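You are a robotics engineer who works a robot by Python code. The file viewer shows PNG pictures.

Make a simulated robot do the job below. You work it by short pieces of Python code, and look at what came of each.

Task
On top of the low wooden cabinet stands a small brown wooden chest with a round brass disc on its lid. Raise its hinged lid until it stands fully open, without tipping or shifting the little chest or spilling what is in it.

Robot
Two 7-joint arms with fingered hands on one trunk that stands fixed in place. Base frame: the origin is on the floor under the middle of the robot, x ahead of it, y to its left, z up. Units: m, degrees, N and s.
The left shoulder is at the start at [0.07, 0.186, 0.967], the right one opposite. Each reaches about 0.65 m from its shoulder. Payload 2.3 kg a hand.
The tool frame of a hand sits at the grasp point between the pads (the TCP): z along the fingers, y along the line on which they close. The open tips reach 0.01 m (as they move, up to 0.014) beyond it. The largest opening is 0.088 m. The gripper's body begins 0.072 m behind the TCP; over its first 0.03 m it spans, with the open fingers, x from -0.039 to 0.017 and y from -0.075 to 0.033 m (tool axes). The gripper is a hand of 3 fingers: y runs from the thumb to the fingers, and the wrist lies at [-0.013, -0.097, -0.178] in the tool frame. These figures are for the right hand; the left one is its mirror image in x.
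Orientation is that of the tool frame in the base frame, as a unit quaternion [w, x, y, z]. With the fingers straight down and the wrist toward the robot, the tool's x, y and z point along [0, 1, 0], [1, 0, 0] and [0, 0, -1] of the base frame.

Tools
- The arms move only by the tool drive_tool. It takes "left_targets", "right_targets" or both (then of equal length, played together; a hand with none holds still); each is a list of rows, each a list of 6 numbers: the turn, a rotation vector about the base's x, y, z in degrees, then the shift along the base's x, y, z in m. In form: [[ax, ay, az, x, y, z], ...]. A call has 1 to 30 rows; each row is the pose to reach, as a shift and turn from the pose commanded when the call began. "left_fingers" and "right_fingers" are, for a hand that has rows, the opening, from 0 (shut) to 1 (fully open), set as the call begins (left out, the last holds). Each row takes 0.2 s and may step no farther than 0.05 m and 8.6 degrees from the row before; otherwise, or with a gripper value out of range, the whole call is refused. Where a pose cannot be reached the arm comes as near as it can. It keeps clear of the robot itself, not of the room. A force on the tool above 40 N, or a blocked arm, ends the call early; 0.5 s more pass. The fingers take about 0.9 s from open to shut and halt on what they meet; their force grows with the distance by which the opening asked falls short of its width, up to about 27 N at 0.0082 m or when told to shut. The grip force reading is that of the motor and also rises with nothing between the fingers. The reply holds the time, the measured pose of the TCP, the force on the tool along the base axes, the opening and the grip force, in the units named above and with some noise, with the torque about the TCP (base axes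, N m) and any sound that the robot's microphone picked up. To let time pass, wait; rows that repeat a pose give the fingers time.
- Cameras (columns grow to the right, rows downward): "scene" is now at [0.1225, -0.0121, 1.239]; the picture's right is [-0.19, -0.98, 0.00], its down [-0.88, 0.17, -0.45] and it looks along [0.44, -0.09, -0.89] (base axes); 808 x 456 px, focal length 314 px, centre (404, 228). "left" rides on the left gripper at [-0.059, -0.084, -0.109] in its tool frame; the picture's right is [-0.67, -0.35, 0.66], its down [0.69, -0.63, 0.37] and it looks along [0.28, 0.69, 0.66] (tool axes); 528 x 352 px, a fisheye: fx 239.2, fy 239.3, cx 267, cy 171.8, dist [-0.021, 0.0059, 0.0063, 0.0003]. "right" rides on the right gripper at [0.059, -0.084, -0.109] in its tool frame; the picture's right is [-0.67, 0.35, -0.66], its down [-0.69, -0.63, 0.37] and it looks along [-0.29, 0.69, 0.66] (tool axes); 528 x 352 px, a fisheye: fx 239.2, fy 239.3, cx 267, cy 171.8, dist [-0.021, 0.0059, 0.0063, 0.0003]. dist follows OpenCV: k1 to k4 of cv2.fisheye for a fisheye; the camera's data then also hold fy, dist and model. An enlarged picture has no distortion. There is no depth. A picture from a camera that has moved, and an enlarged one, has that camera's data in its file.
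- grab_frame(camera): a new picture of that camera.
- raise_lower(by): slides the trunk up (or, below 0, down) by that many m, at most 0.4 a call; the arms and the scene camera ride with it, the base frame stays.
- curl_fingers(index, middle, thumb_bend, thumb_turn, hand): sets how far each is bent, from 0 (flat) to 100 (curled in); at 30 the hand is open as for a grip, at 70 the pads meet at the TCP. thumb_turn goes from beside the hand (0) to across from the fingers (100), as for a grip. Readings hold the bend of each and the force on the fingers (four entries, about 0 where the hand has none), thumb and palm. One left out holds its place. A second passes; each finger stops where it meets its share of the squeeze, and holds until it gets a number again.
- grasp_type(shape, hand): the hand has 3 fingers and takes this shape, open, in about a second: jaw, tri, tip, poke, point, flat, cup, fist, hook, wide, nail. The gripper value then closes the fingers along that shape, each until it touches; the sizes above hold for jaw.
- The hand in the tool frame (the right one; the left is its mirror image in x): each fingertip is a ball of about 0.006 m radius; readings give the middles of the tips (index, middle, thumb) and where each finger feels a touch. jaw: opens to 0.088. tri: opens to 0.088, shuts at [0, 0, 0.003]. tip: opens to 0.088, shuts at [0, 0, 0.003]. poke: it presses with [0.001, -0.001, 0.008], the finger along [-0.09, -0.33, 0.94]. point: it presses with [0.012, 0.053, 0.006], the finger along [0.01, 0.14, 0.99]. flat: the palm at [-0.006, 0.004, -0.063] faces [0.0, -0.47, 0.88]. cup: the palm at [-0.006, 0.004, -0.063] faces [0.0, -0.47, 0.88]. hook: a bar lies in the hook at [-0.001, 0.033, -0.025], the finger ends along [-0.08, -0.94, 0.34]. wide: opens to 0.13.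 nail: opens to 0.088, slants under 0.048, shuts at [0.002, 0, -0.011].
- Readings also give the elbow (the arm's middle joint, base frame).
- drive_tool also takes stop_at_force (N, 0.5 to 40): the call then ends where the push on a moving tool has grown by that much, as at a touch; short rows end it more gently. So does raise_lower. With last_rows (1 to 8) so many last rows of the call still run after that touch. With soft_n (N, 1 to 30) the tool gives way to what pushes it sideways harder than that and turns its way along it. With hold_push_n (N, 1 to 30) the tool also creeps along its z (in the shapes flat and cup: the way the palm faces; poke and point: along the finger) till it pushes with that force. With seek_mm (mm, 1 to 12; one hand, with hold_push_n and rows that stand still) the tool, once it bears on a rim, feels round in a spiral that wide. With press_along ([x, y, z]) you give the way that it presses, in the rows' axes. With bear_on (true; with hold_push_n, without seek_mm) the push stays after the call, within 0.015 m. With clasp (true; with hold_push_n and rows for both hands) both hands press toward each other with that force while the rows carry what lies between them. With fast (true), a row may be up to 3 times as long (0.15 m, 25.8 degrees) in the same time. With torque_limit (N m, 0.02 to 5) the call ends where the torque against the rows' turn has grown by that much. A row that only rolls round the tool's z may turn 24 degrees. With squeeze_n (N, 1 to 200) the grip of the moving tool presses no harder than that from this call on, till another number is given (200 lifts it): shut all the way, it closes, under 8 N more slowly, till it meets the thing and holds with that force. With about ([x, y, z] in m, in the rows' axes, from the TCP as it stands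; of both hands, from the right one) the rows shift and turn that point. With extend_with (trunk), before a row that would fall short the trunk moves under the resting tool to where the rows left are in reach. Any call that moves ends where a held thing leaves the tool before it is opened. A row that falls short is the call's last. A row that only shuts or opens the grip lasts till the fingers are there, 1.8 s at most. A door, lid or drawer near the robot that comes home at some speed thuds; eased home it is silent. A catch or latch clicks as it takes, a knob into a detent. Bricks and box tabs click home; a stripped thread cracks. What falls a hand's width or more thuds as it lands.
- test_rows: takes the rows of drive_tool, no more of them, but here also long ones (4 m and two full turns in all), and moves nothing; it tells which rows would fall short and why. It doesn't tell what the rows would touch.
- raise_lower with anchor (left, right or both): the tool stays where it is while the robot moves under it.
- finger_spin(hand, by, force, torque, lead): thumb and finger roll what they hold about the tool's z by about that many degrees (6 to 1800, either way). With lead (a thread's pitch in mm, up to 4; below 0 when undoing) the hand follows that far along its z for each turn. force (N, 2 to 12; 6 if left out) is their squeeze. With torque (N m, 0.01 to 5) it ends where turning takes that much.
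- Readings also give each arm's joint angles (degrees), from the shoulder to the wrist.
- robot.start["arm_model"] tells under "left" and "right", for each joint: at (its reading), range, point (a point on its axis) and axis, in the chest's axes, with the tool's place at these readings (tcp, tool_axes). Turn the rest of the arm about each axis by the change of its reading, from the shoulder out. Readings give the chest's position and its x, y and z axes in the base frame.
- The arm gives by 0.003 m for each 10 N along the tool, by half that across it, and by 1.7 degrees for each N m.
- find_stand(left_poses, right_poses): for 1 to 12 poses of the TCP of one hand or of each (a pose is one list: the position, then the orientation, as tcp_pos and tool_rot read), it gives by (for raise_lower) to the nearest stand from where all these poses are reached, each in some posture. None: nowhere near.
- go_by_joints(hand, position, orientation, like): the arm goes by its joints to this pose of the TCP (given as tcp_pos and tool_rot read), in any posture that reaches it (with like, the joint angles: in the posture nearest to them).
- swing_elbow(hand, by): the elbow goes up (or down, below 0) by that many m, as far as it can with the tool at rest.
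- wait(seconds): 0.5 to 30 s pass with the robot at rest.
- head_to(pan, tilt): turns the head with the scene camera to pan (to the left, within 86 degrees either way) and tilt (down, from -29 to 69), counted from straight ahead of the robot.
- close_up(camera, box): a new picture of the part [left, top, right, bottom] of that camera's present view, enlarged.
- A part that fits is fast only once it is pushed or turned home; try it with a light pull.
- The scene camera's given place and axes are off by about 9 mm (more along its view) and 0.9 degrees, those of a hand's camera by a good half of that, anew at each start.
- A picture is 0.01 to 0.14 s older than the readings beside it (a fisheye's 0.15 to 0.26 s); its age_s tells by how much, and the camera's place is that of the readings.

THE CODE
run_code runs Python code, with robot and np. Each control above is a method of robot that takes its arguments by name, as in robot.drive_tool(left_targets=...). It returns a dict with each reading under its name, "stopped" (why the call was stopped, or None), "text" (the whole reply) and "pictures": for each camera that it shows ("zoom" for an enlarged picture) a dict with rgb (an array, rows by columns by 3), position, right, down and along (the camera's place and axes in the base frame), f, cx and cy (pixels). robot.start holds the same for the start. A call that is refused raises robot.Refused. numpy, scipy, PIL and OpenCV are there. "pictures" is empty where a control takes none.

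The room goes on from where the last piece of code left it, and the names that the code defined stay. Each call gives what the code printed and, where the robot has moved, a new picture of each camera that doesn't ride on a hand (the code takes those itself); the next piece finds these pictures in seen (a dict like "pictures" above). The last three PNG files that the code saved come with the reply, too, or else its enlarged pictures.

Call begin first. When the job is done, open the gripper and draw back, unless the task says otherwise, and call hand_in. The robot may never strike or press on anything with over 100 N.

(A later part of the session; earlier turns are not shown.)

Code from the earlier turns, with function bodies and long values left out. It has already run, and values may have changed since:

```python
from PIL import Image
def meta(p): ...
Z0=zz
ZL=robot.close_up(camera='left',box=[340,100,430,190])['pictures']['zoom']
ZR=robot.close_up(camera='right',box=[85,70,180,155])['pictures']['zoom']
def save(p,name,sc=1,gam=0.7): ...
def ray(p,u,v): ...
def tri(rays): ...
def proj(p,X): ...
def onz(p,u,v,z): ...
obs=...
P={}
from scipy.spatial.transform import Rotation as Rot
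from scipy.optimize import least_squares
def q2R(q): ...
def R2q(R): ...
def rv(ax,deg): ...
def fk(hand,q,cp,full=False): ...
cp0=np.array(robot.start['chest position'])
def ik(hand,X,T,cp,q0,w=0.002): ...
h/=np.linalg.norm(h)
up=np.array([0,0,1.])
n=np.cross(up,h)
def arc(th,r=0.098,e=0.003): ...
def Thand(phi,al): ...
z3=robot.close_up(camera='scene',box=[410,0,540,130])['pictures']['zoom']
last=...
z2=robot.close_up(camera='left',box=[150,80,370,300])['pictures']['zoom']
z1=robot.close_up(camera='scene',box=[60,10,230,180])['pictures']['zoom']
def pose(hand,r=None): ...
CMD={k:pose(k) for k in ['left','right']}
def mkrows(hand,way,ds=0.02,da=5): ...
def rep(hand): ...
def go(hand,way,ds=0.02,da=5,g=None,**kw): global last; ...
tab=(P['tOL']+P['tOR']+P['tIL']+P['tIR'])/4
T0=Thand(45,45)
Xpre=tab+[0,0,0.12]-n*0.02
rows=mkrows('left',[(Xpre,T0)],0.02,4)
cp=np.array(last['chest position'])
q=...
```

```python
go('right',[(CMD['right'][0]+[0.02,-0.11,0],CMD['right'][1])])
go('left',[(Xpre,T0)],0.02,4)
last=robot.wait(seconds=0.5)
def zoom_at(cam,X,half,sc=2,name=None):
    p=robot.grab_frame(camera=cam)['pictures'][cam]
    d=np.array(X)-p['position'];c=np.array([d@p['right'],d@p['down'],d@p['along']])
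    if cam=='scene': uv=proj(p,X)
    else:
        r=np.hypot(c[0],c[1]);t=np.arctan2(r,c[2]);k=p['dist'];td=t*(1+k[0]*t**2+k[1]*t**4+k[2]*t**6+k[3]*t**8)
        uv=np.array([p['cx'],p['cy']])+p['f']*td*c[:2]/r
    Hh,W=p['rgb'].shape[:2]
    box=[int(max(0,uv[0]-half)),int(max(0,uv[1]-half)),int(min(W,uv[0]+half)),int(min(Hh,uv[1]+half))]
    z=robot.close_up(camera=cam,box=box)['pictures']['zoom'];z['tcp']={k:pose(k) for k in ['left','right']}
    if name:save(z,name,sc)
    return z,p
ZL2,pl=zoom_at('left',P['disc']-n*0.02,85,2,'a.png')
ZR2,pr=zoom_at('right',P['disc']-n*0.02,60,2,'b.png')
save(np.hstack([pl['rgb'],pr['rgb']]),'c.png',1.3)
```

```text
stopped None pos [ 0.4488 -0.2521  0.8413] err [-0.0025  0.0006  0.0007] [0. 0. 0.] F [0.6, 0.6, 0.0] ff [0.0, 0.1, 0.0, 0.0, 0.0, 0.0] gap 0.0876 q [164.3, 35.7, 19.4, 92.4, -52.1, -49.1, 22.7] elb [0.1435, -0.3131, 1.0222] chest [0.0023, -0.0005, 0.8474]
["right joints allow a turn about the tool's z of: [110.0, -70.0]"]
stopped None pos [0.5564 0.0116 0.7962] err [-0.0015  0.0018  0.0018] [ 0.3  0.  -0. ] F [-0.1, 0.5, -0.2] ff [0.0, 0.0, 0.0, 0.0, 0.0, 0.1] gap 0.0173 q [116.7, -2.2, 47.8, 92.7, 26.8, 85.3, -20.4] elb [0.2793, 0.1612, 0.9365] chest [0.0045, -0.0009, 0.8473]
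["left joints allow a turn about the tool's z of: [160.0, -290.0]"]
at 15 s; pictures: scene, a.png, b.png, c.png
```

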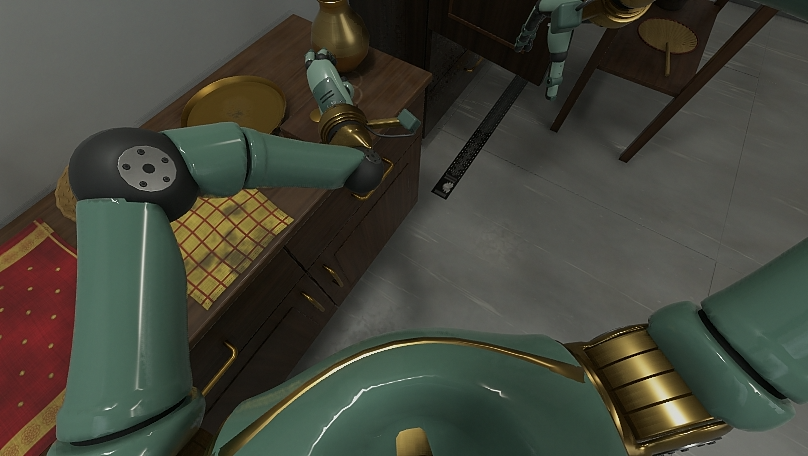

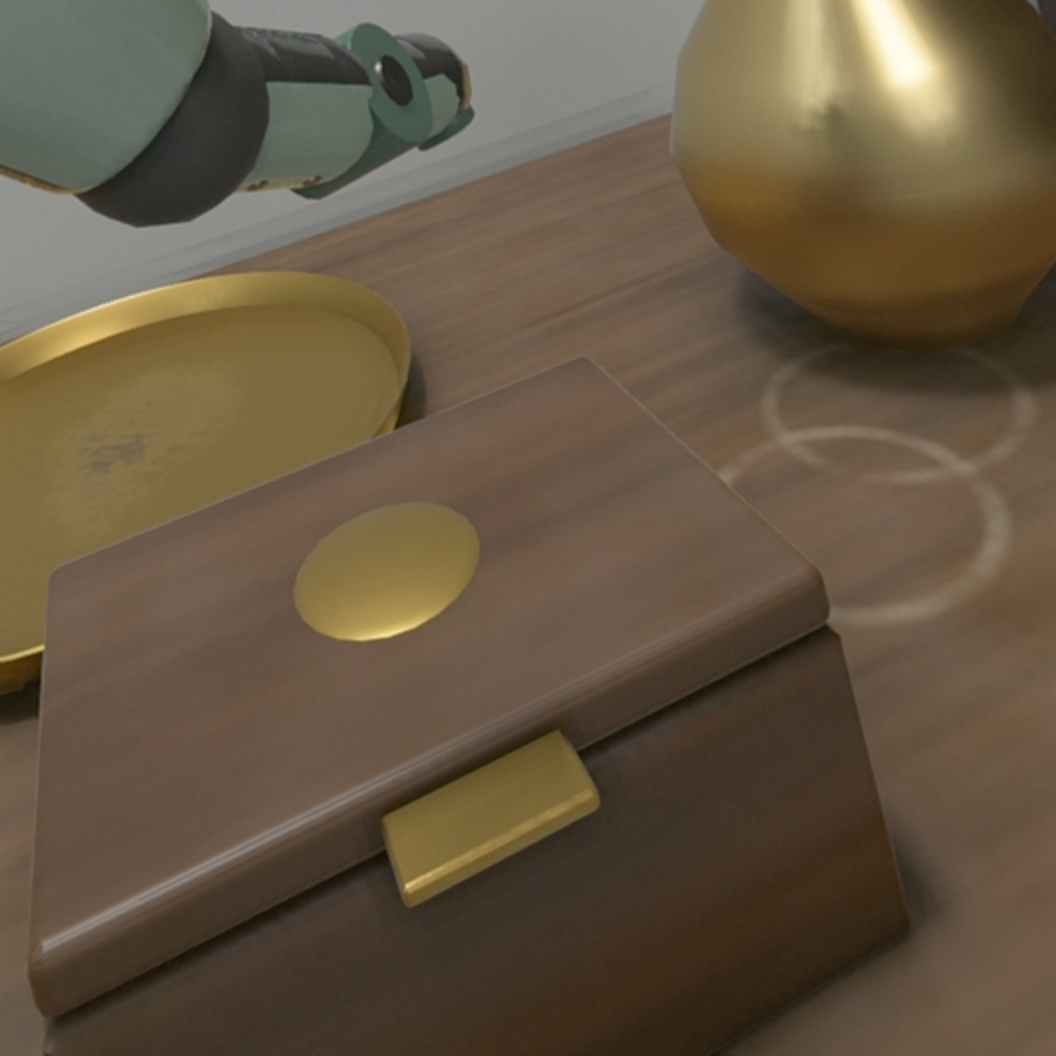

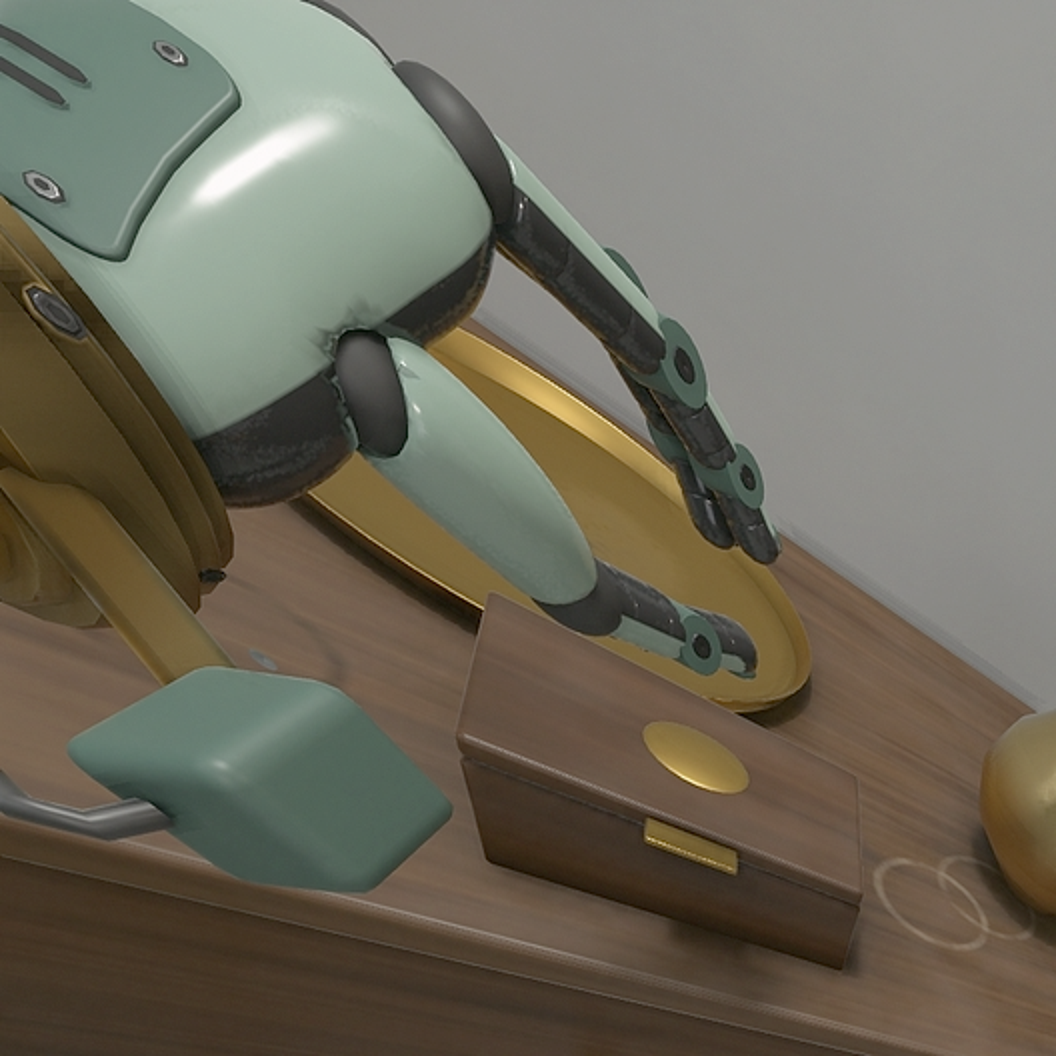

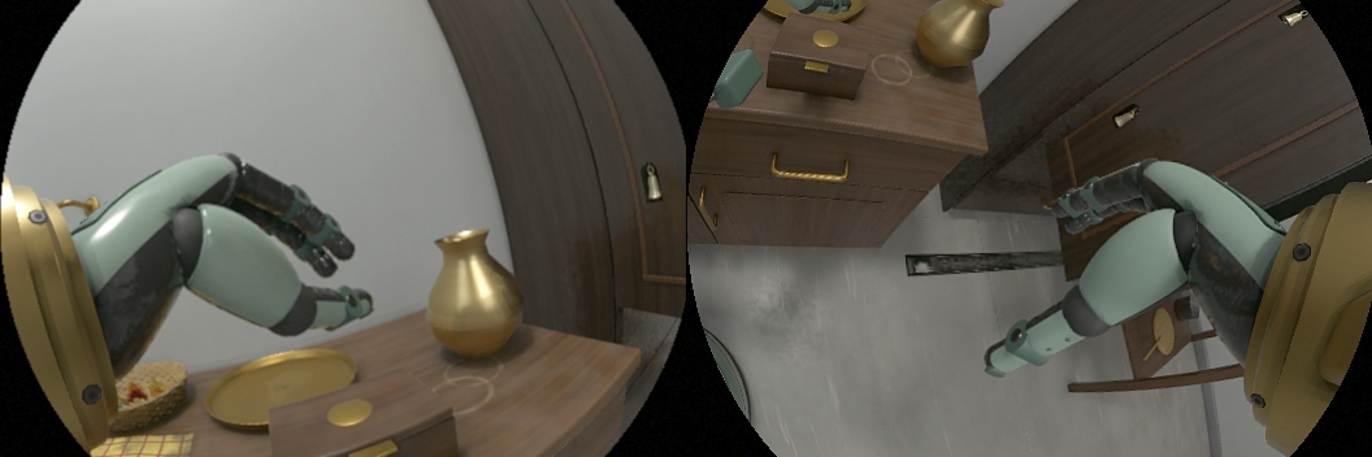

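```python
Tdown=np.array([[0,1,0],[1,0,0],[0,0,-1.]])
TR=rv(up,35)@rv([0,1,0],-12)@Tdown
XR=np.array([0.575,-0.215,0.75])
rows=mkrows('right',[(XR,TR)],0.02,4)
t=robot.test_rows(right_targets=rows)['text'];print(t)
if 'every row is in reach' in t:
    go('right',[(XR,TR)],0.02,4)
go('left',[(tab+[0,0,0.06]-n*0.035,T0)],0.015,4,g=0.3)
last=robot.wait(seconds=0.5)
ZL3,pl=zoom_at('left',P['disc']-n*0.035+[0,0,0.0],105,2,'a.png')
ZR3,pr=zoom_at('right',P['disc']-n*0.03,75,2,'b.png')
save(np.hstack([pl['rgb'],pr['rgb']]),'c.png',1.3)
```

```text
every row is in reach
right fingertips at the last pose, as now bent (base frame): [[0.61, -0.184, 0.759], [0.619, -0.195, 0.758], [0.534, -0.243, 0.739]]
stopped None pos [ 0.5743 -0.2171  0.7517] err [-0.0007 -0.0021  0.0017] [-0.1  0.1  0.2] F [0.4, 0.5, -0.1] ff [0.1, 0.0, 0.1, 0.0, 0.0, 0.0] gap 0.0876 q [112.1, 36.3, 56.5, 49.2, -34.0, -45.5, -41.2] elb [0.2566, -0.3064, 0.9099] chest [0.0055, -0.0023, 0.847]
["right joints allow a turn about the tool's z of: [100.0, -10.0]"]
stopped None pos [ 0.545  -0.0013  0.7344] err [-0.0023 -0.0005  0.    ] [ 0.2  0.  -0.3] F [-0.3, -0.6, 0.3] ff [0.1, 0.0, 0.0, 0.1, 0.0, 0.0] gap 0.0246 q [106.7, -7.9, 43.7, 89.1, 23.3, 90.9, -14.3] elb [0.2894, 0.1383, 0.8964] chest [0.0056, -0.0025, 0.847]
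["left joints allow a turn about the tool's z of: [130.0, -290.0]"]
at 20 s; pictures: scene, a.png, b.png, c.png
```

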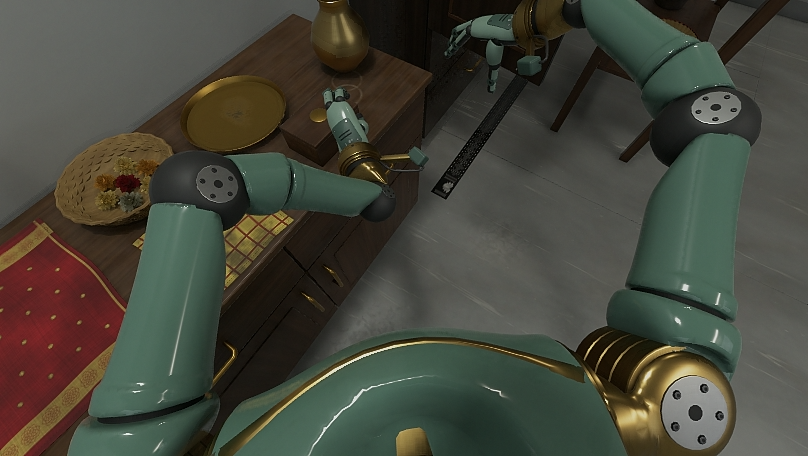

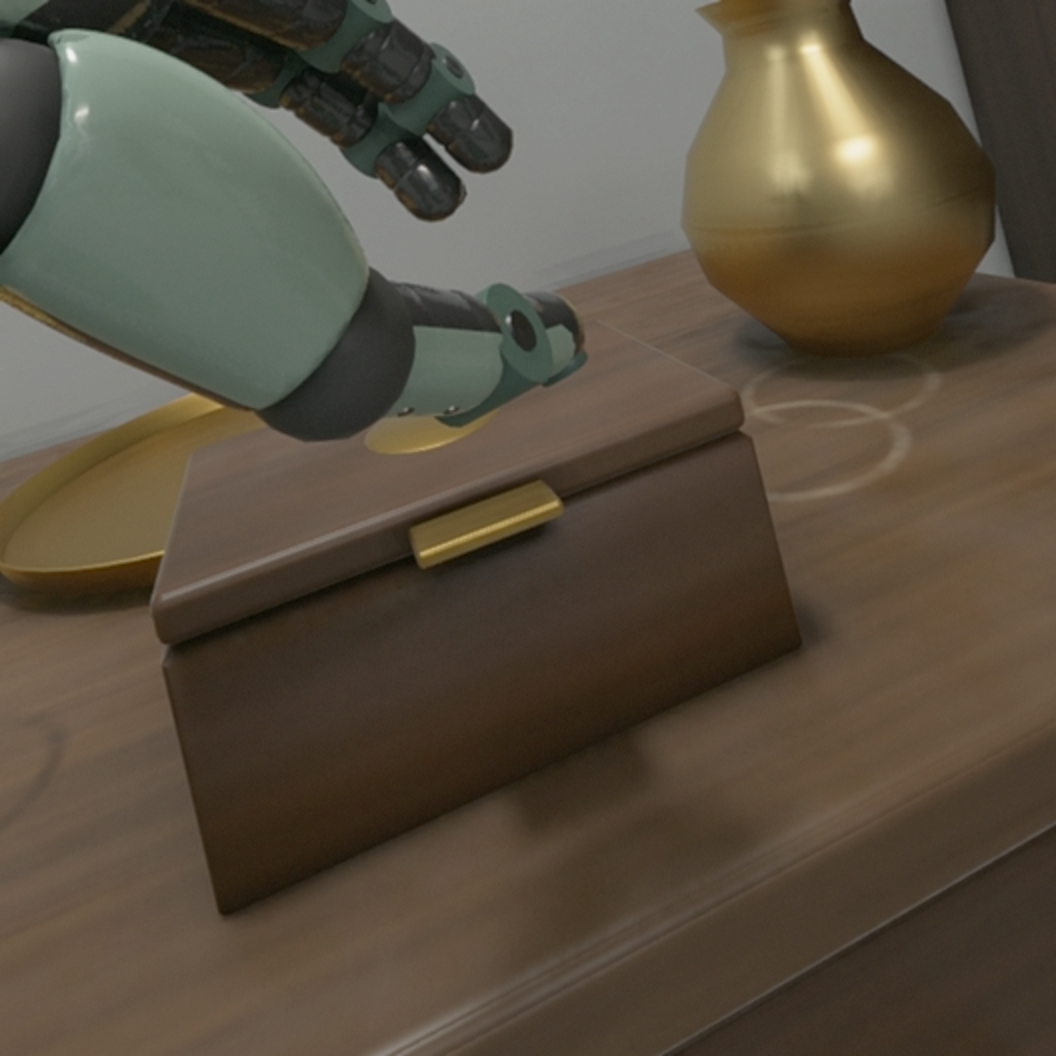

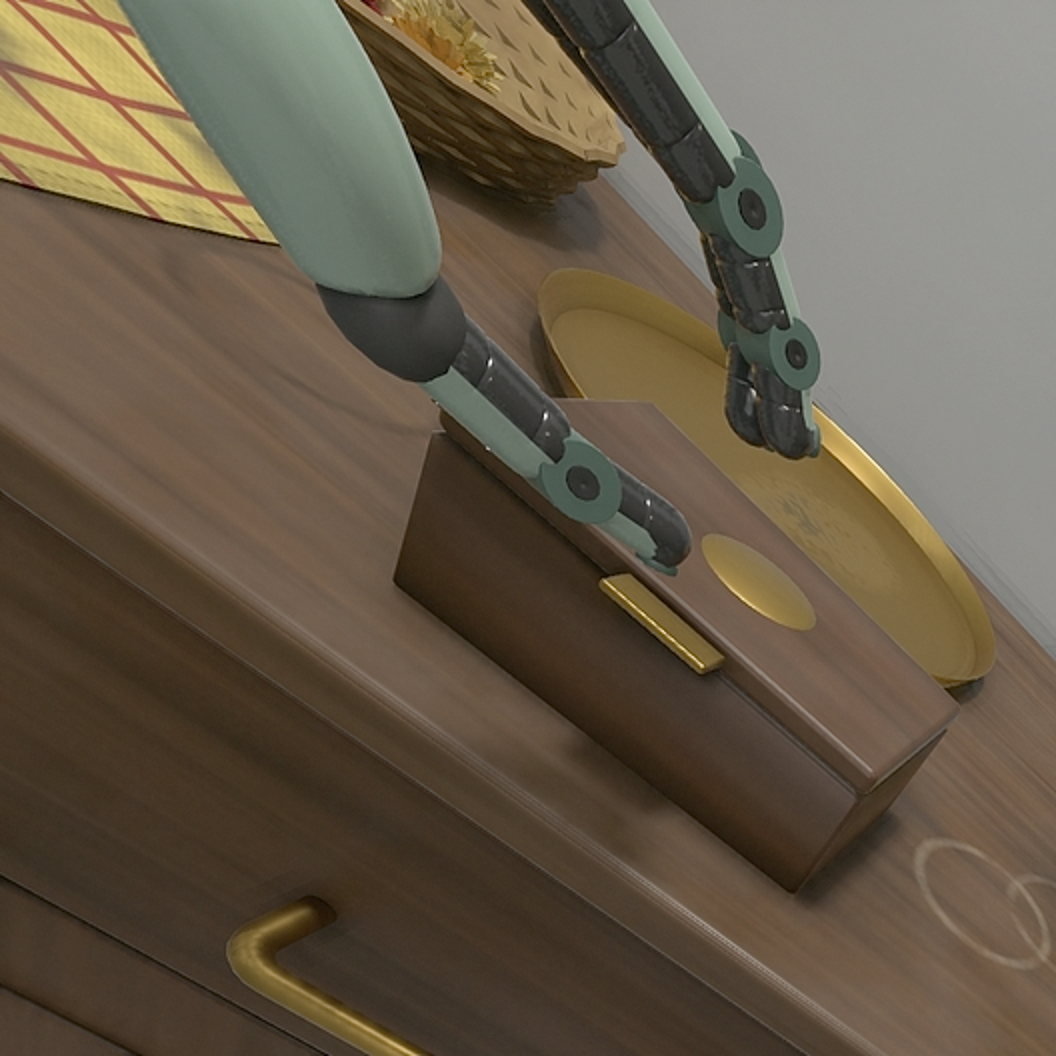

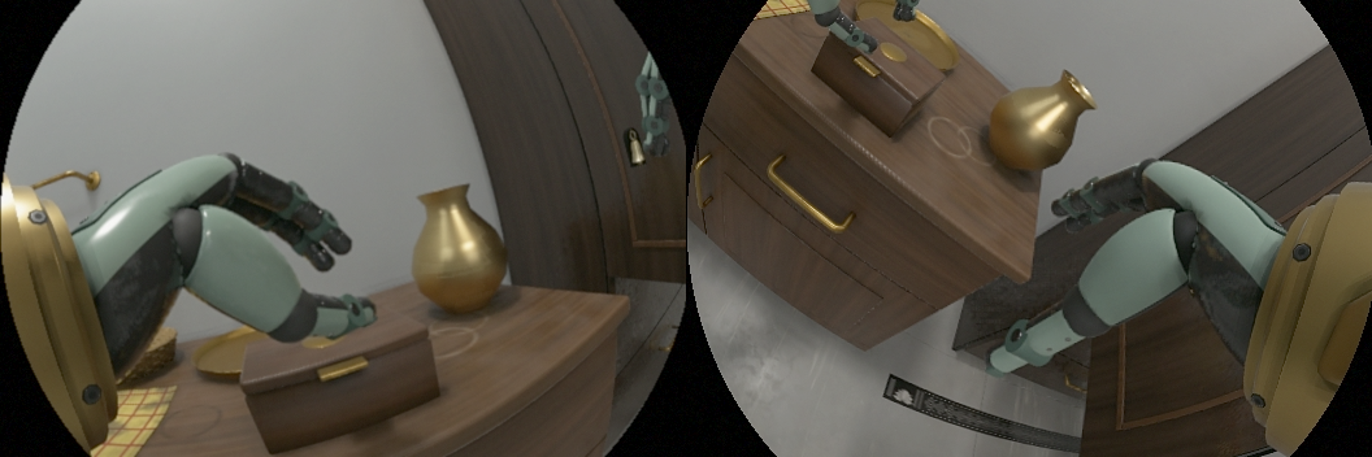

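```python
tipsnow=np.array(last['left_fingertips']);Xl,Tl=pose('left');print(tipsnow)
views=[('scene',Z0,{k:o[0] for k,o in obs.items() if o[0]}),('left',ZL,{k:o[1] for k,o in obs.items() if o[1]}),('right',ZR,{k:o[2] for k,o in obs.items() if o[2]}),
('left',ZL2,dict(BL=(50,570),BR=(586,356),FR=(820,570),FL=(33,957),bFR=(910,928),tIL=(382,817),tIR=(560,729),tOR=(598,792),tOL=(406,890),disc=(387,572),mFR=(838,632),mFL=(45,1030))),
('right',ZR2,dict(BL=(491,593),BR=(857,774),FR=(861,893),FL=(459,735),bFL=(487,860),bFR=(843,968),tIL=(646,817),tIR=(738,850),tOR=(737,868),tOL=(645,836),disc=(696,757))),
('left',ZL3,dict(BL=(191,454),FL=(152,598),FR=(739,391),bFL=(222,914),bFR=(802,645),tIL=(409,527),tIR=(541,479),tOR=(563,502),tOL=(419,556),mFL=(164,660),mFR=(750,438),idx=(481,140),mid=(434,188),thb=(553,328))),
('right',ZR3,dict(BL=(651,402),FR=(873,782),BR=(959,706),bFL=(394,581),bFR=(795,893),tIL=(629,573),tIR=(724,657),tOR=(704,668),tOL=(601,580),disc=(759,582),mFL=(434,434),mFR=(858,796),thb=(661,540),idx=(788,432),mid=(751,420)))]
tipw={k:Xl+Tl@t for k,t in zip(['idx','mid','thb'],tipsnow)}
def model(b):
    cx,cy,zt,yaw,W,D,Ht,lt,tw,td,tz=b
    hh=np.array([np.cos(yaw),np.sin(yaw),0]);nn=np.cross(up,hh);c=np.array([cx,cy,zt])
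    f=lambda a,b_,z:c+a*hh+b_*nn+z*up
    e=0.0007
    M=dict(BL=f(-W/2+e,D/2-e,-e),BR=f(W/2-e,D/2-e,-e),FL=f(-W/2+e,-D/2+e,-e),FR=f(W/2-e,-D/2+e,-e),bFL=f(-W/2,-D/2,-Ht),bFR=f(W/2,-D/2,-Ht),bBL=f(-W/2,D/2,-Ht),
      mFL=f(-W/2,-D/2,-lt),mFR=f(W/2,-D/2,-lt),tIL=f(-tw/2,-D/2,-tz),tIR=f(tw/2,-D/2,-tz),tOL=f(-tw/2,-D/2-td,-tz),tOR=f(tw/2,-D/2-td,-tz),disc=f(0,0,0.0005))
    M.update(tipw);return M
def corr(p,c):
    A=np.c_[p['right'],p['down'],p['along']];q=dict(p)
    q['position']=p['position']+A@c[:3];A2=A@Rot.from_rotvec(c[3:]).as_matrix()
    q['right'],q['down'],q['along']=A2.T;return q
ci={'scene':0,'left':1,'right':2}
def res(x,show=False):
    M=model(x[:11]);C=x[11:29].reshape(3,6);V=x[29:].reshape(-1,6);r=[]
    for j,(cam,p,o) in enumerate(views):
        q=corr(p,C[ci[cam]]+V[j])
        for k,uv in o.items():
            dist=(M[k]-q['position'])@q['along']
            e=(proj(q,M[k])-np.array(uv)/2)/q['f']*dist
            r+=list(e/(0.0012 if k in tipw else 0.0006))
            if show and np.linalg.norm(e)>0.0012:print(j,k,(e*1000).round(1))
    sg=np.array([[.006]*3+[.01]*3,[.003]*3+[.006]*3,[.003]*3+[.006]*3])
    return np.r_[r,(C/sg).ravel(),(V/np.array([.0005]*3+[.002]*3)).ravel()]
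x0=np.r_[.608,.06,.677,-np.pi/4,.127,.089,.06,.01,.03,.013,.005,np.zeros(18+6*len(views))]
sol=least_squares(res,x0,x_scale=0.001);res(sol.x,True)
B=sol.x[:11];CC=sol.x[11:29].reshape(3,6);print(B.round(4),np.degrees(B[3]));print(CC.round(4))
print(np.sqrt(np.diag(np.linalg.inv(sol.jac.T@sol.jac)))[:11].round(4))
for k,v in model(B).items():print(k,v.round(4))
```

```text
[[-0.0057  0.0182  0.0029]
 [ 0.0092  0.0192  0.004 ]
 [ 0.0004 -0.0199  0.0033]]
2 FL [-1.   0.7]
3 disc [ 0.1 -1.2]
5 idx [ 1.8 -0. ]
5 thb [-0.8  1.5]
6 FR [ 0.2 -1.9]
6 mFR [0.5 1.2]
6 thb [-1.3 -0.8]
[ 0.5997  0.0637  0.6792 -0.7803  0.1281  0.0883  0.0587  0.0105  0.0292
  0.0121  0.0039] -44.708254817787726
[[-0.0058  0.0102 -0.0056 -0.0016 -0.001   0.0089]
 [ 0.006   0.0044  0.0029  0.0034 -0.0065 -0.0127]
 [-0.0078  0.0018 -0.0048 -0.0055 -0.0013 -0.0068]]
[0.0007 0.0009 0.0007 0.0027 0.0004 0.0004 0.0003 0.0003 0.0002 0.0002
 0.0002]
BL [0.5852 0.1391 0.6785]
BR [0.6753 0.05   0.6785]
FL [0.5241 0.0774 0.6785]
FR [ 0.6142 -0.0118  0.6785]
bFL [0.5231 0.0774 0.6205]
bFR [ 0.6142 -0.0128  0.6205]
bBL [0.5852 0.1401 0.6205]
mFL [0.5231 0.0774 0.6687]
mFR [ 0.6142 -0.0128  0.6687]
tIL [0.5583 0.0426 0.6753]
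tIR [0.579  0.022  0.6753]
tOL [0.5497 0.0339 0.6753]
tOR [0.5705 0.0134 0.6753]
disc [0.5997 0.0637 0.6797]
idx [0.5574 0.0024 0.7488]
mid [0.5568 0.0155 0.7416]
thb [ 0.5377 -0.0111  0.7185]
at 20 s; pictures: none, as the robot has not moved
```

```python
def res2(x):
    r=res(x);k=len(r)-18-6*len(views);r[k:k+18]*=0.6;return r
sol=least_squares(res2,sol.x,x_scale=0.001);B=sol.x[:11];CC=sol.x[11:29].reshape(3,6);print(B.round(4))
h=np.array([np.cos(B[3]),np.sin(B[3]),0]);n=np.cross(up,h);D=B[5];W=B[4]
H=np.array([B[0],B[1],B[2]-0.010])+n*D/2
print('hinge',H)
qq=corr(ZL3,CC[1])
for uv in [(400,1050),(1050,735)]:
    X=onz(qq,uv[0]/2,uv[1]/2,B[2]-B[6]);print('cabinet edge',X.round(3),(X-H)@n)
def lidpt(th,u,w,s=0): return H+rv(-h,th)@(-n*u+up*w)+h*s
last=robot.curl_fingers(index=45,middle=45,thumb_bend=57,thumb_turn=100,hand='left')
tips=np.array(last['left_fingertips']);print(tips,last['left_bend'])
def hp(th,u,w,phi,al,s=0):
    T=Thand(phi,al);return lidpt(th,u,w,s)-T@tips[2],T
def sched(th): return 40+55*min(th,80)/80+max(0,th-80)*0.35, 45+13*min(th,80)/80+max(0,th-80)*0.15
way=[hp(0,D+0.03,0.03,42,45),hp(0,D+0.03,-0.008,40,45),hp(0,D+0.0095,-0.008,40,45)]+[hp(th,D+0.0095,-0.003,*sched(th)) for th in range(0,120,5)]
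rows=mkrows('left',way,0.1,10);print(len(rows));print(robot.test_rows(left_targets=rows)['text'])
cp=np.array(last['chest position']);q=np.array(last['left_joint angles'])
for X,T in way[::2]:
    q,e,a=ik('left',X,T,cp,q);pts=fk('left',q,cp,True)[2]
    print(q.round(),round(e,3),pts[3].round(2),pts[5].round(3))
```

```text
[ 0.5999  0.0638  0.679  -0.7813  0.1282  0.0884  0.0587  0.0105  0.0292
  0.0121  0.0039]
hinge [0.63096541 0.09512733 0.66899647]
cabinet edge [0.516 0.029 0.62 ] -0.1284996256303161
cabinet edge [ 0.597 -0.06   0.62 ] -0.1338814550384144
[[-0.005   0.033   0.0037]
 [ 0.0089  0.0333  0.0046]
 [ 0.0007 -0.0221  0.0022]] [45.0, 45.0, 57.0, 100.0]
27
every row is in reach
left fingertips at the last pose, as now bent (base frame): [[0.698, 0.159, 0.749], [0.691, 0.16, 0.736], [0.658, 0.122, 0.761]]
[102.  -7.  38.  86.  19.  90. -12.] 0.0 [0.3  0.14 0.88] [0.354 0.009 0.723]
[94. -8. 33. 76. 14. 88. -9.] 0.0 [0.3  0.14 0.84] [0.368 0.023 0.68 ]
[98. -5. 35. 80. 15. 86. -8.] 0.0 [0.3  0.15 0.86] [0.369 0.026 0.701]
[103.  -1.  39.  85.  17.  80.  -7.] 0.0 [0.3  0.17 0.88] [0.373 0.035 0.731]
[107.   4.  42.  88.  19.  74.  -7.] 0.0 [0.3  0.18 0.9 ] [0.38  0.046 0.759]
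[110.   9.  45.  89.  22.  67.  -7.] 0.0 [0.29 0.2  0.91] [0.389 0.06  0.784]
[112.  13.  47.  88.  25.  59.  -8.] 0.0 [0.29 0.22 0.92] [0.401 0.077 0.807]
[113.  17.  48.  85.  30.  50. -10.] 0.0 [0.28 0.23 0.92] [0.416 0.095 0.826]
[113.  19.  49.  80.  37.  41. -14.] 0.0 [0.28 0.24 0.92] [0.431 0.114 0.841]
[113.  20.  49.  74.  48.  33. -20.] 0.0 [0.28 0.25 0.92] [0.448 0.135 0.852]
[112.  21.  49.  67.  60.  26. -30.] 0.0 [0.28 0.25 0.92] [0.464 0.154 0.857]
[109.  21.  51.  59.  74.  22. -44.] 0.0 [0.28 0.25 0.9 ] [0.478 0.171 0.858]
[102.  21.  60.  49.  88.  23. -63.] 0.0 [0.29 0.25 0.88] [0.491 0.188 0.854]
[ 95.  19.  72.  35. 100.  26. -84.] 0.0 [0.3  0.24 0.86] [0.505 0.204 0.848]
at 21 s; pictures: scene
```

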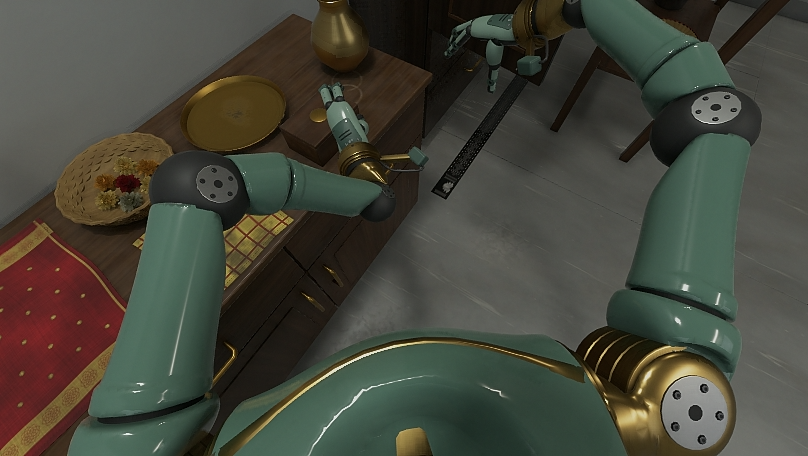

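```python
def tipsw():
    X,T=pose('left');return np.array([X+T@np.array(t) for t in last['left_fingertips']])
def inlid(Xs,th=0):
    R=rv(-h,th);return np.array([[(X-H)@h,(X-H)@(R@-n)-D,(X-H)@(R@up)] for X in Xs])
def look(X,th=0,hl=70,hr=60):
    global ZLn,ZRn
    ZLn,pl=zoom_at('left',X,hl,2,'a.png');ZRn,pr=zoom_at('right',X,hr,2,'b.png')
    print('tips (s,u-D,w) mm',(inlid(tipsw(),th)*1000).round(1).tolist())
OFF=np.array([0.002,0.0005,0.0])
def hpo(*a,**k):
    X,T=hp(*a,**k);return X+OFF,T
go('left',[hpo(0,D+0.032,0.03,42,45),hpo(0,D+0.028,-0.008,40,45)],0.006,2,stop_at_force=5)
last=robot.wait(seconds=0.5)
look(lidpt(0,D,0))
```

```text
stopped None pos [0.5581 0.0228 0.6798] err [-0.0011  0.0001  0.0006] [0.2 0.2 0. ] F [0.2, -0.4, -0.1] ff [0.0, 0.0, 0.0, 0.0, 0.0, 0.1] gap 0.0405 q [94.6, -9.7, 34.3, 78.4, 15.9, 91.3, -9.6] elb [0.2943, 0.1344, 0.8472] chest [0.0056, -0.0025, 0.847]
["left joints allow a turn about the tool's z of: [110.0, -280.0]"]
tips (s,u-D,w) mm [[5.3, -6.4, 36.7], [-3.9, -14.6, 30.3], [0.0, 26.8, -7.3]]
at 25 s; pictures: scene, a.png, b.png
```

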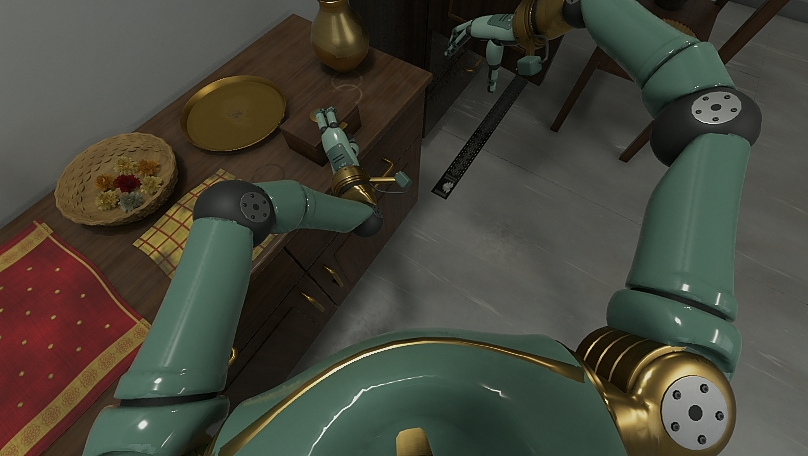

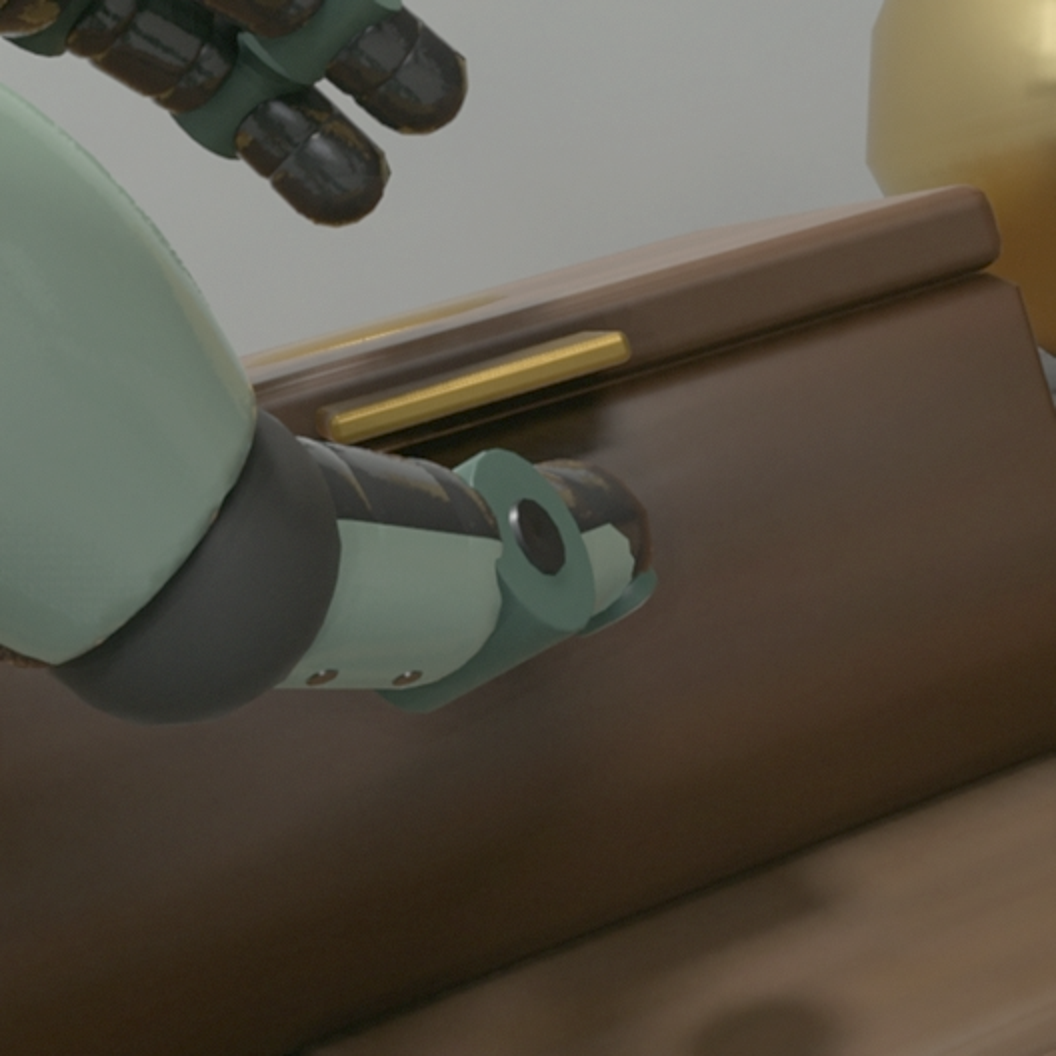

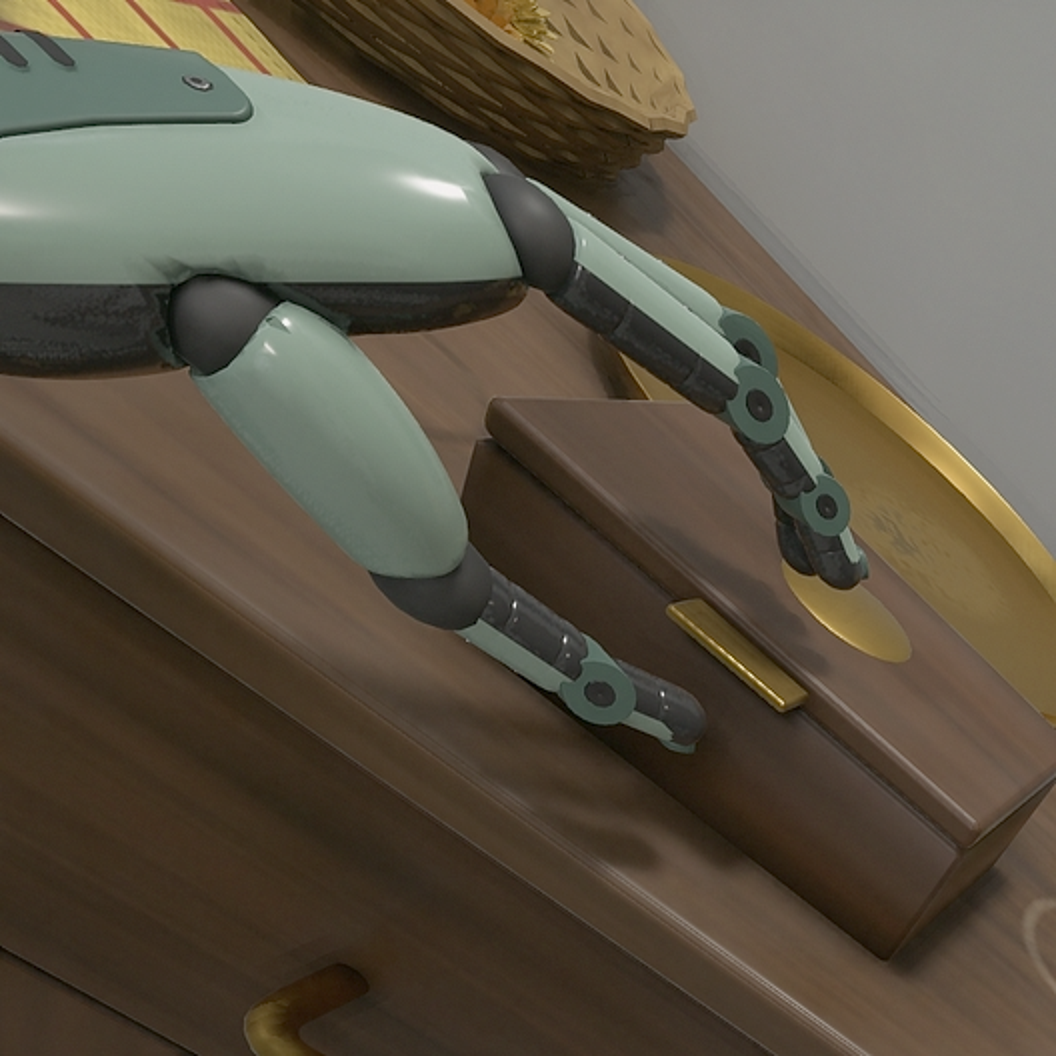

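```python
from PIL import ImageDraw
def boxedges(f,a,b,c):
    E=[]
    for i in a:
        for j in b:E.append((f(i,j,c[0]),f(i,j,c[1])))
    for i in a:
        for k in c:E.append((f(i,b[0],k),f(i,b[1],k)))
    for j in b:
        for k in c:E.append((f(a[0],j,k),f(a[1],j,k)))
    return E
def overlay(z,cam,th,name,sc=2):
    q=corr(z,CC[ci[cam]]);a=(255*(z['rgb']/255.)**0.7).astype(np.uint8)
    im=Image.fromarray(a);im=im.resize((im.width*sc,im.height*sc),Image.BICUBIC);d=ImageDraw.Draw(im)
    fl=lambda u,w,s:lidpt(th,u,w,s);fb=lambda u,w,s:lidpt(0,u,w,s)
    for E,col in [(boxedges(fl,(0,D),(0,0.010),(-W/2,W/2)),'red'),(boxedges(fl,(D,D+B[9]),(0.003,0.0065),(-B[8]/2,B[8]/2)),'red'),(boxedges(fb,(0,D),(0.010-B[6],-0.0005),(-W/2,W/2)),'cyan')]:
        for p1,p2 in E:d.line([tuple(proj(q,p1)*sc),tuple(proj(q,p2)*sc)],fill=col,width=1)
    for X in tipsw():
        c=proj(q,X)*sc;r=0.006*q['f']*sc/((X-q['position'])@q['along'])
        d.ellipse([c[0]-r,c[1]-r,c[0]+r,c[1]+r],outline='yellow')
    im.save(name)
overlay(ZLn,'left',0,'a.png');overlay(ZRn,'right',0,'b.png')
```

```text
at 25 s; pictures: a.png, b.png
```

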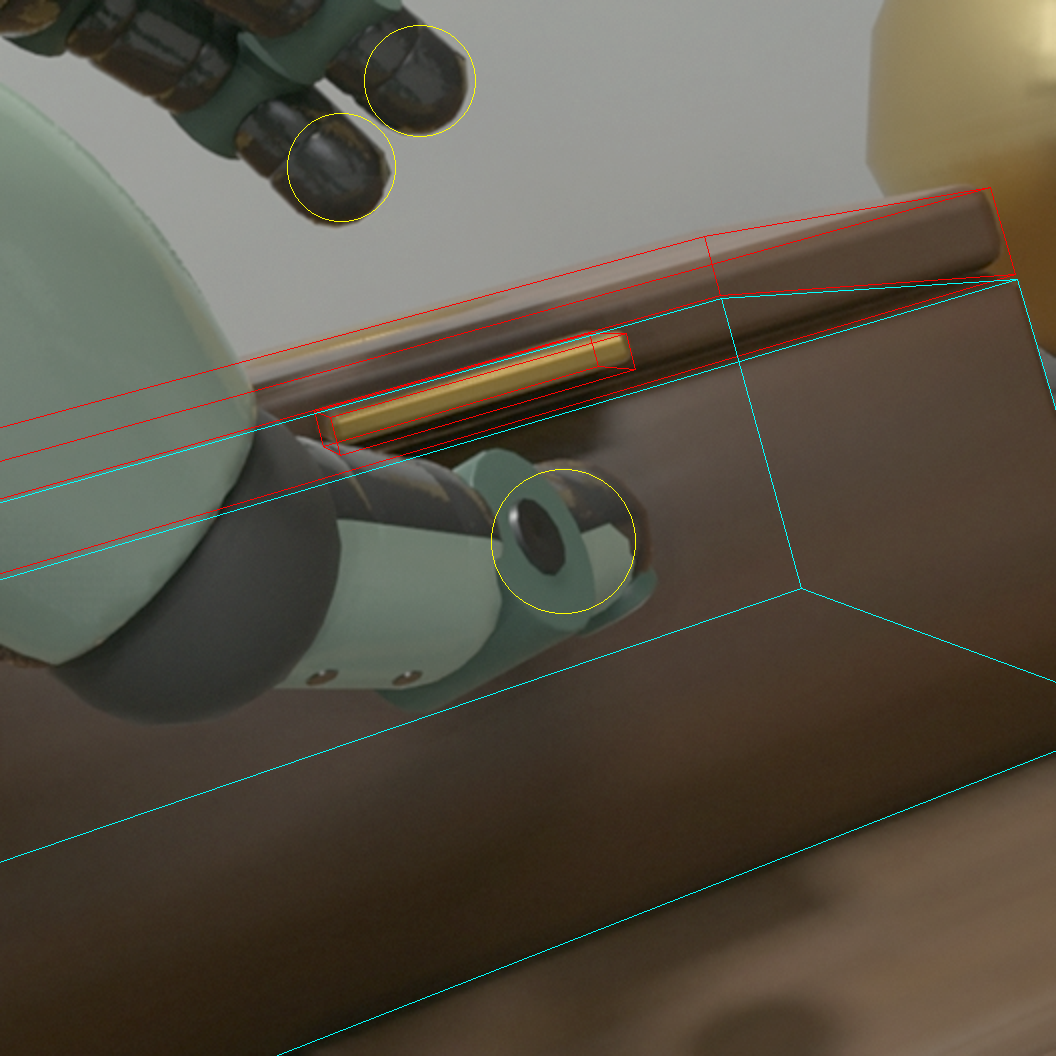

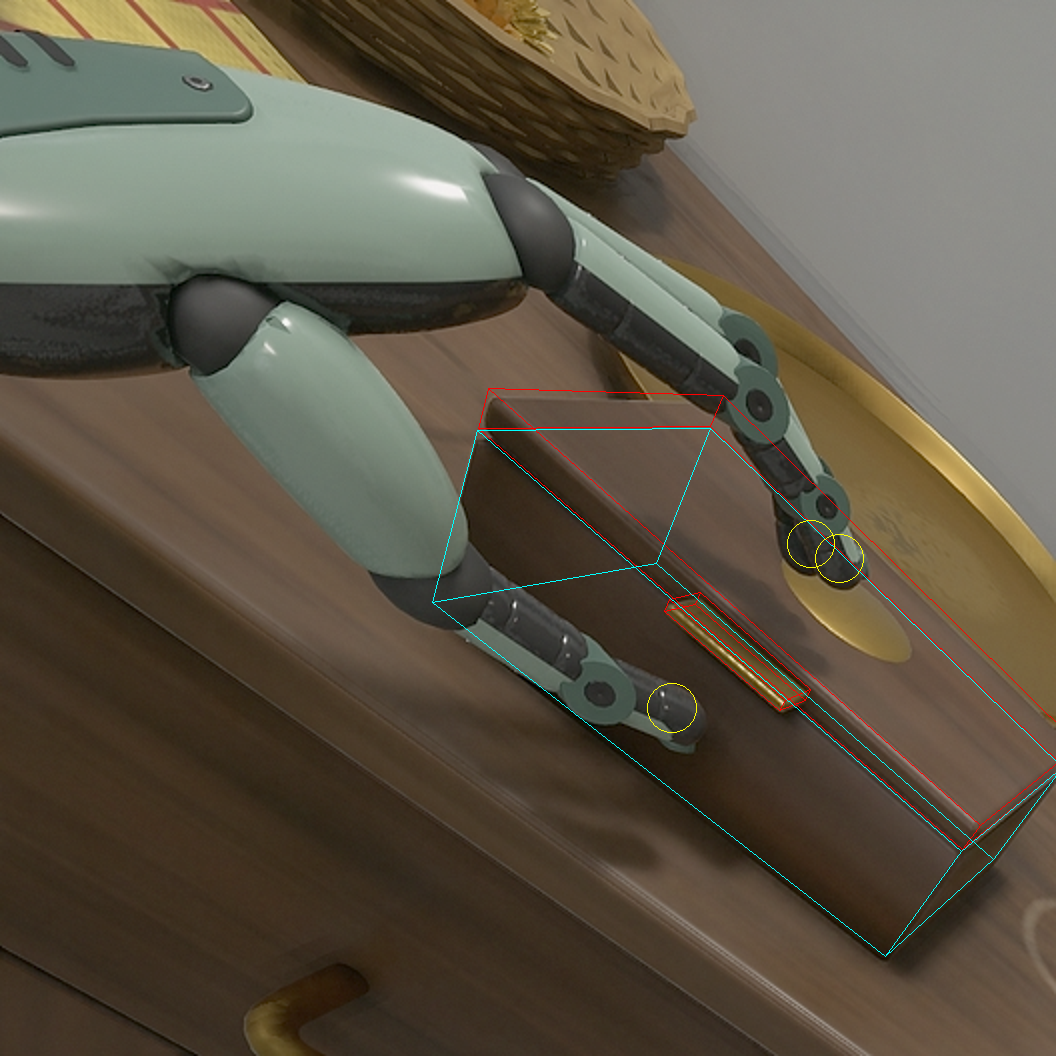

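```python
OFF=np.array([0.0012,-0.0003,-0.0005])
go('left',[hpo(0,D+0.0105,-0.007,40,45)],0.002,2,stop_at_force=2.5)
last=robot.wait(seconds=0.5)
look(lidpt(0,D,0),0,50,40)
print(last['text'])
```

```text
stopped None pos [0.5716 0.0349 0.6813] err [0.0009 0.0006 0.0016] [0.2 0.2 0. ] F [0.6, -0.1, -0.7] ff [0.1, 0.0, 0.0, 0.1, 0.1, 0.0] gap 0.0405 q [94.9, -8.0, 33.3, 77.1, 14.9, 88.4, -9.0] elb [0.2949, 0.1435, 0.8484] chest [0.0056, -0.0023, 0.847]
["left joints allow a turn about the tool's z of: [120.0, -280.0]"]
tips (s,u-D,w) mm [[6.5, -24.5, 38.2], [-2.7, -32.7, 31.8], [1.2, 8.7, -5.8]]
time: 27.9
left_tcp_pos: [0.5717, 0.035, 0.6814]
left_tool_rot: [0.467, 0.469, 0.713, 0.229]
left_wrist_force: [0.0, 0.8, 0.9]
left_mean force: [-0.07, 0.05, 0.03]
left_torque: [-0.01, 0.01, 0.04]
left_finger_gap: 0.0405
left_gripper_force: 0.1
left_shape: fingers
left_bend: [45.0, 45.0, 57.0, 100.0]
left_finger forces: [0.0, 0.0, 0.0, 0.0, 0.0, 0.0]
left_fingertips: [[-0.005, 0.033, 0.0037], [0.0089, 0.0333, 0.0046], [0.0007, -0.0221, 0.0022]]
left_joint angles: [94.9, -8.0, 33.3, 77.0, 14.9, 88.4, -9.0]
left_elbow: [0.2949, 0.1435, 0.8484]
right_tcp_pos: [0.5744, -0.2171, 0.7518]
right_tool_rot: [0.048, 0.458, 0.883, 0.092]
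right_wrist_force: [0.1, 0.6, 0.1]
right_mean force: [-0.05, -0.22, -0.2]
right_torque: [-0.02, 0.02, 0.0]
right_finger_gap: 0.0876
right_gripper_force: 0.1
right_shape: jaw
right_bend: [30.0, 30.0, 30.0, 97.0]
right_finger forces: [0.0, 0.0, 0.0, 0.0, 0.0, 0.0]
right_fingertips: [[0.0052, 0.0484, 0.0018], [-0.0086, 0.0507, 0.0029], [0.0003, -0.0506, 0.0013]]
right_joint angles: [112.1, 36.3, 56.5, 49.2, -34.0, -45.5, -41.2]
right_elbow: [0.2566, -0.3064, 0.9099]
trunk travel left (down, up): [-0.405, 0.435]
chest position: [0.0056, -0.0023, 0.847]
chest axes: [[1.0, 0.0, -0.0062], [0.0, 1.0, 0.002], [0.0062, -0.002, 1.0]]
head pan, tilt: [-10.8, 63.0]
at 28 s; pictures: scene, a.png, b.png
```

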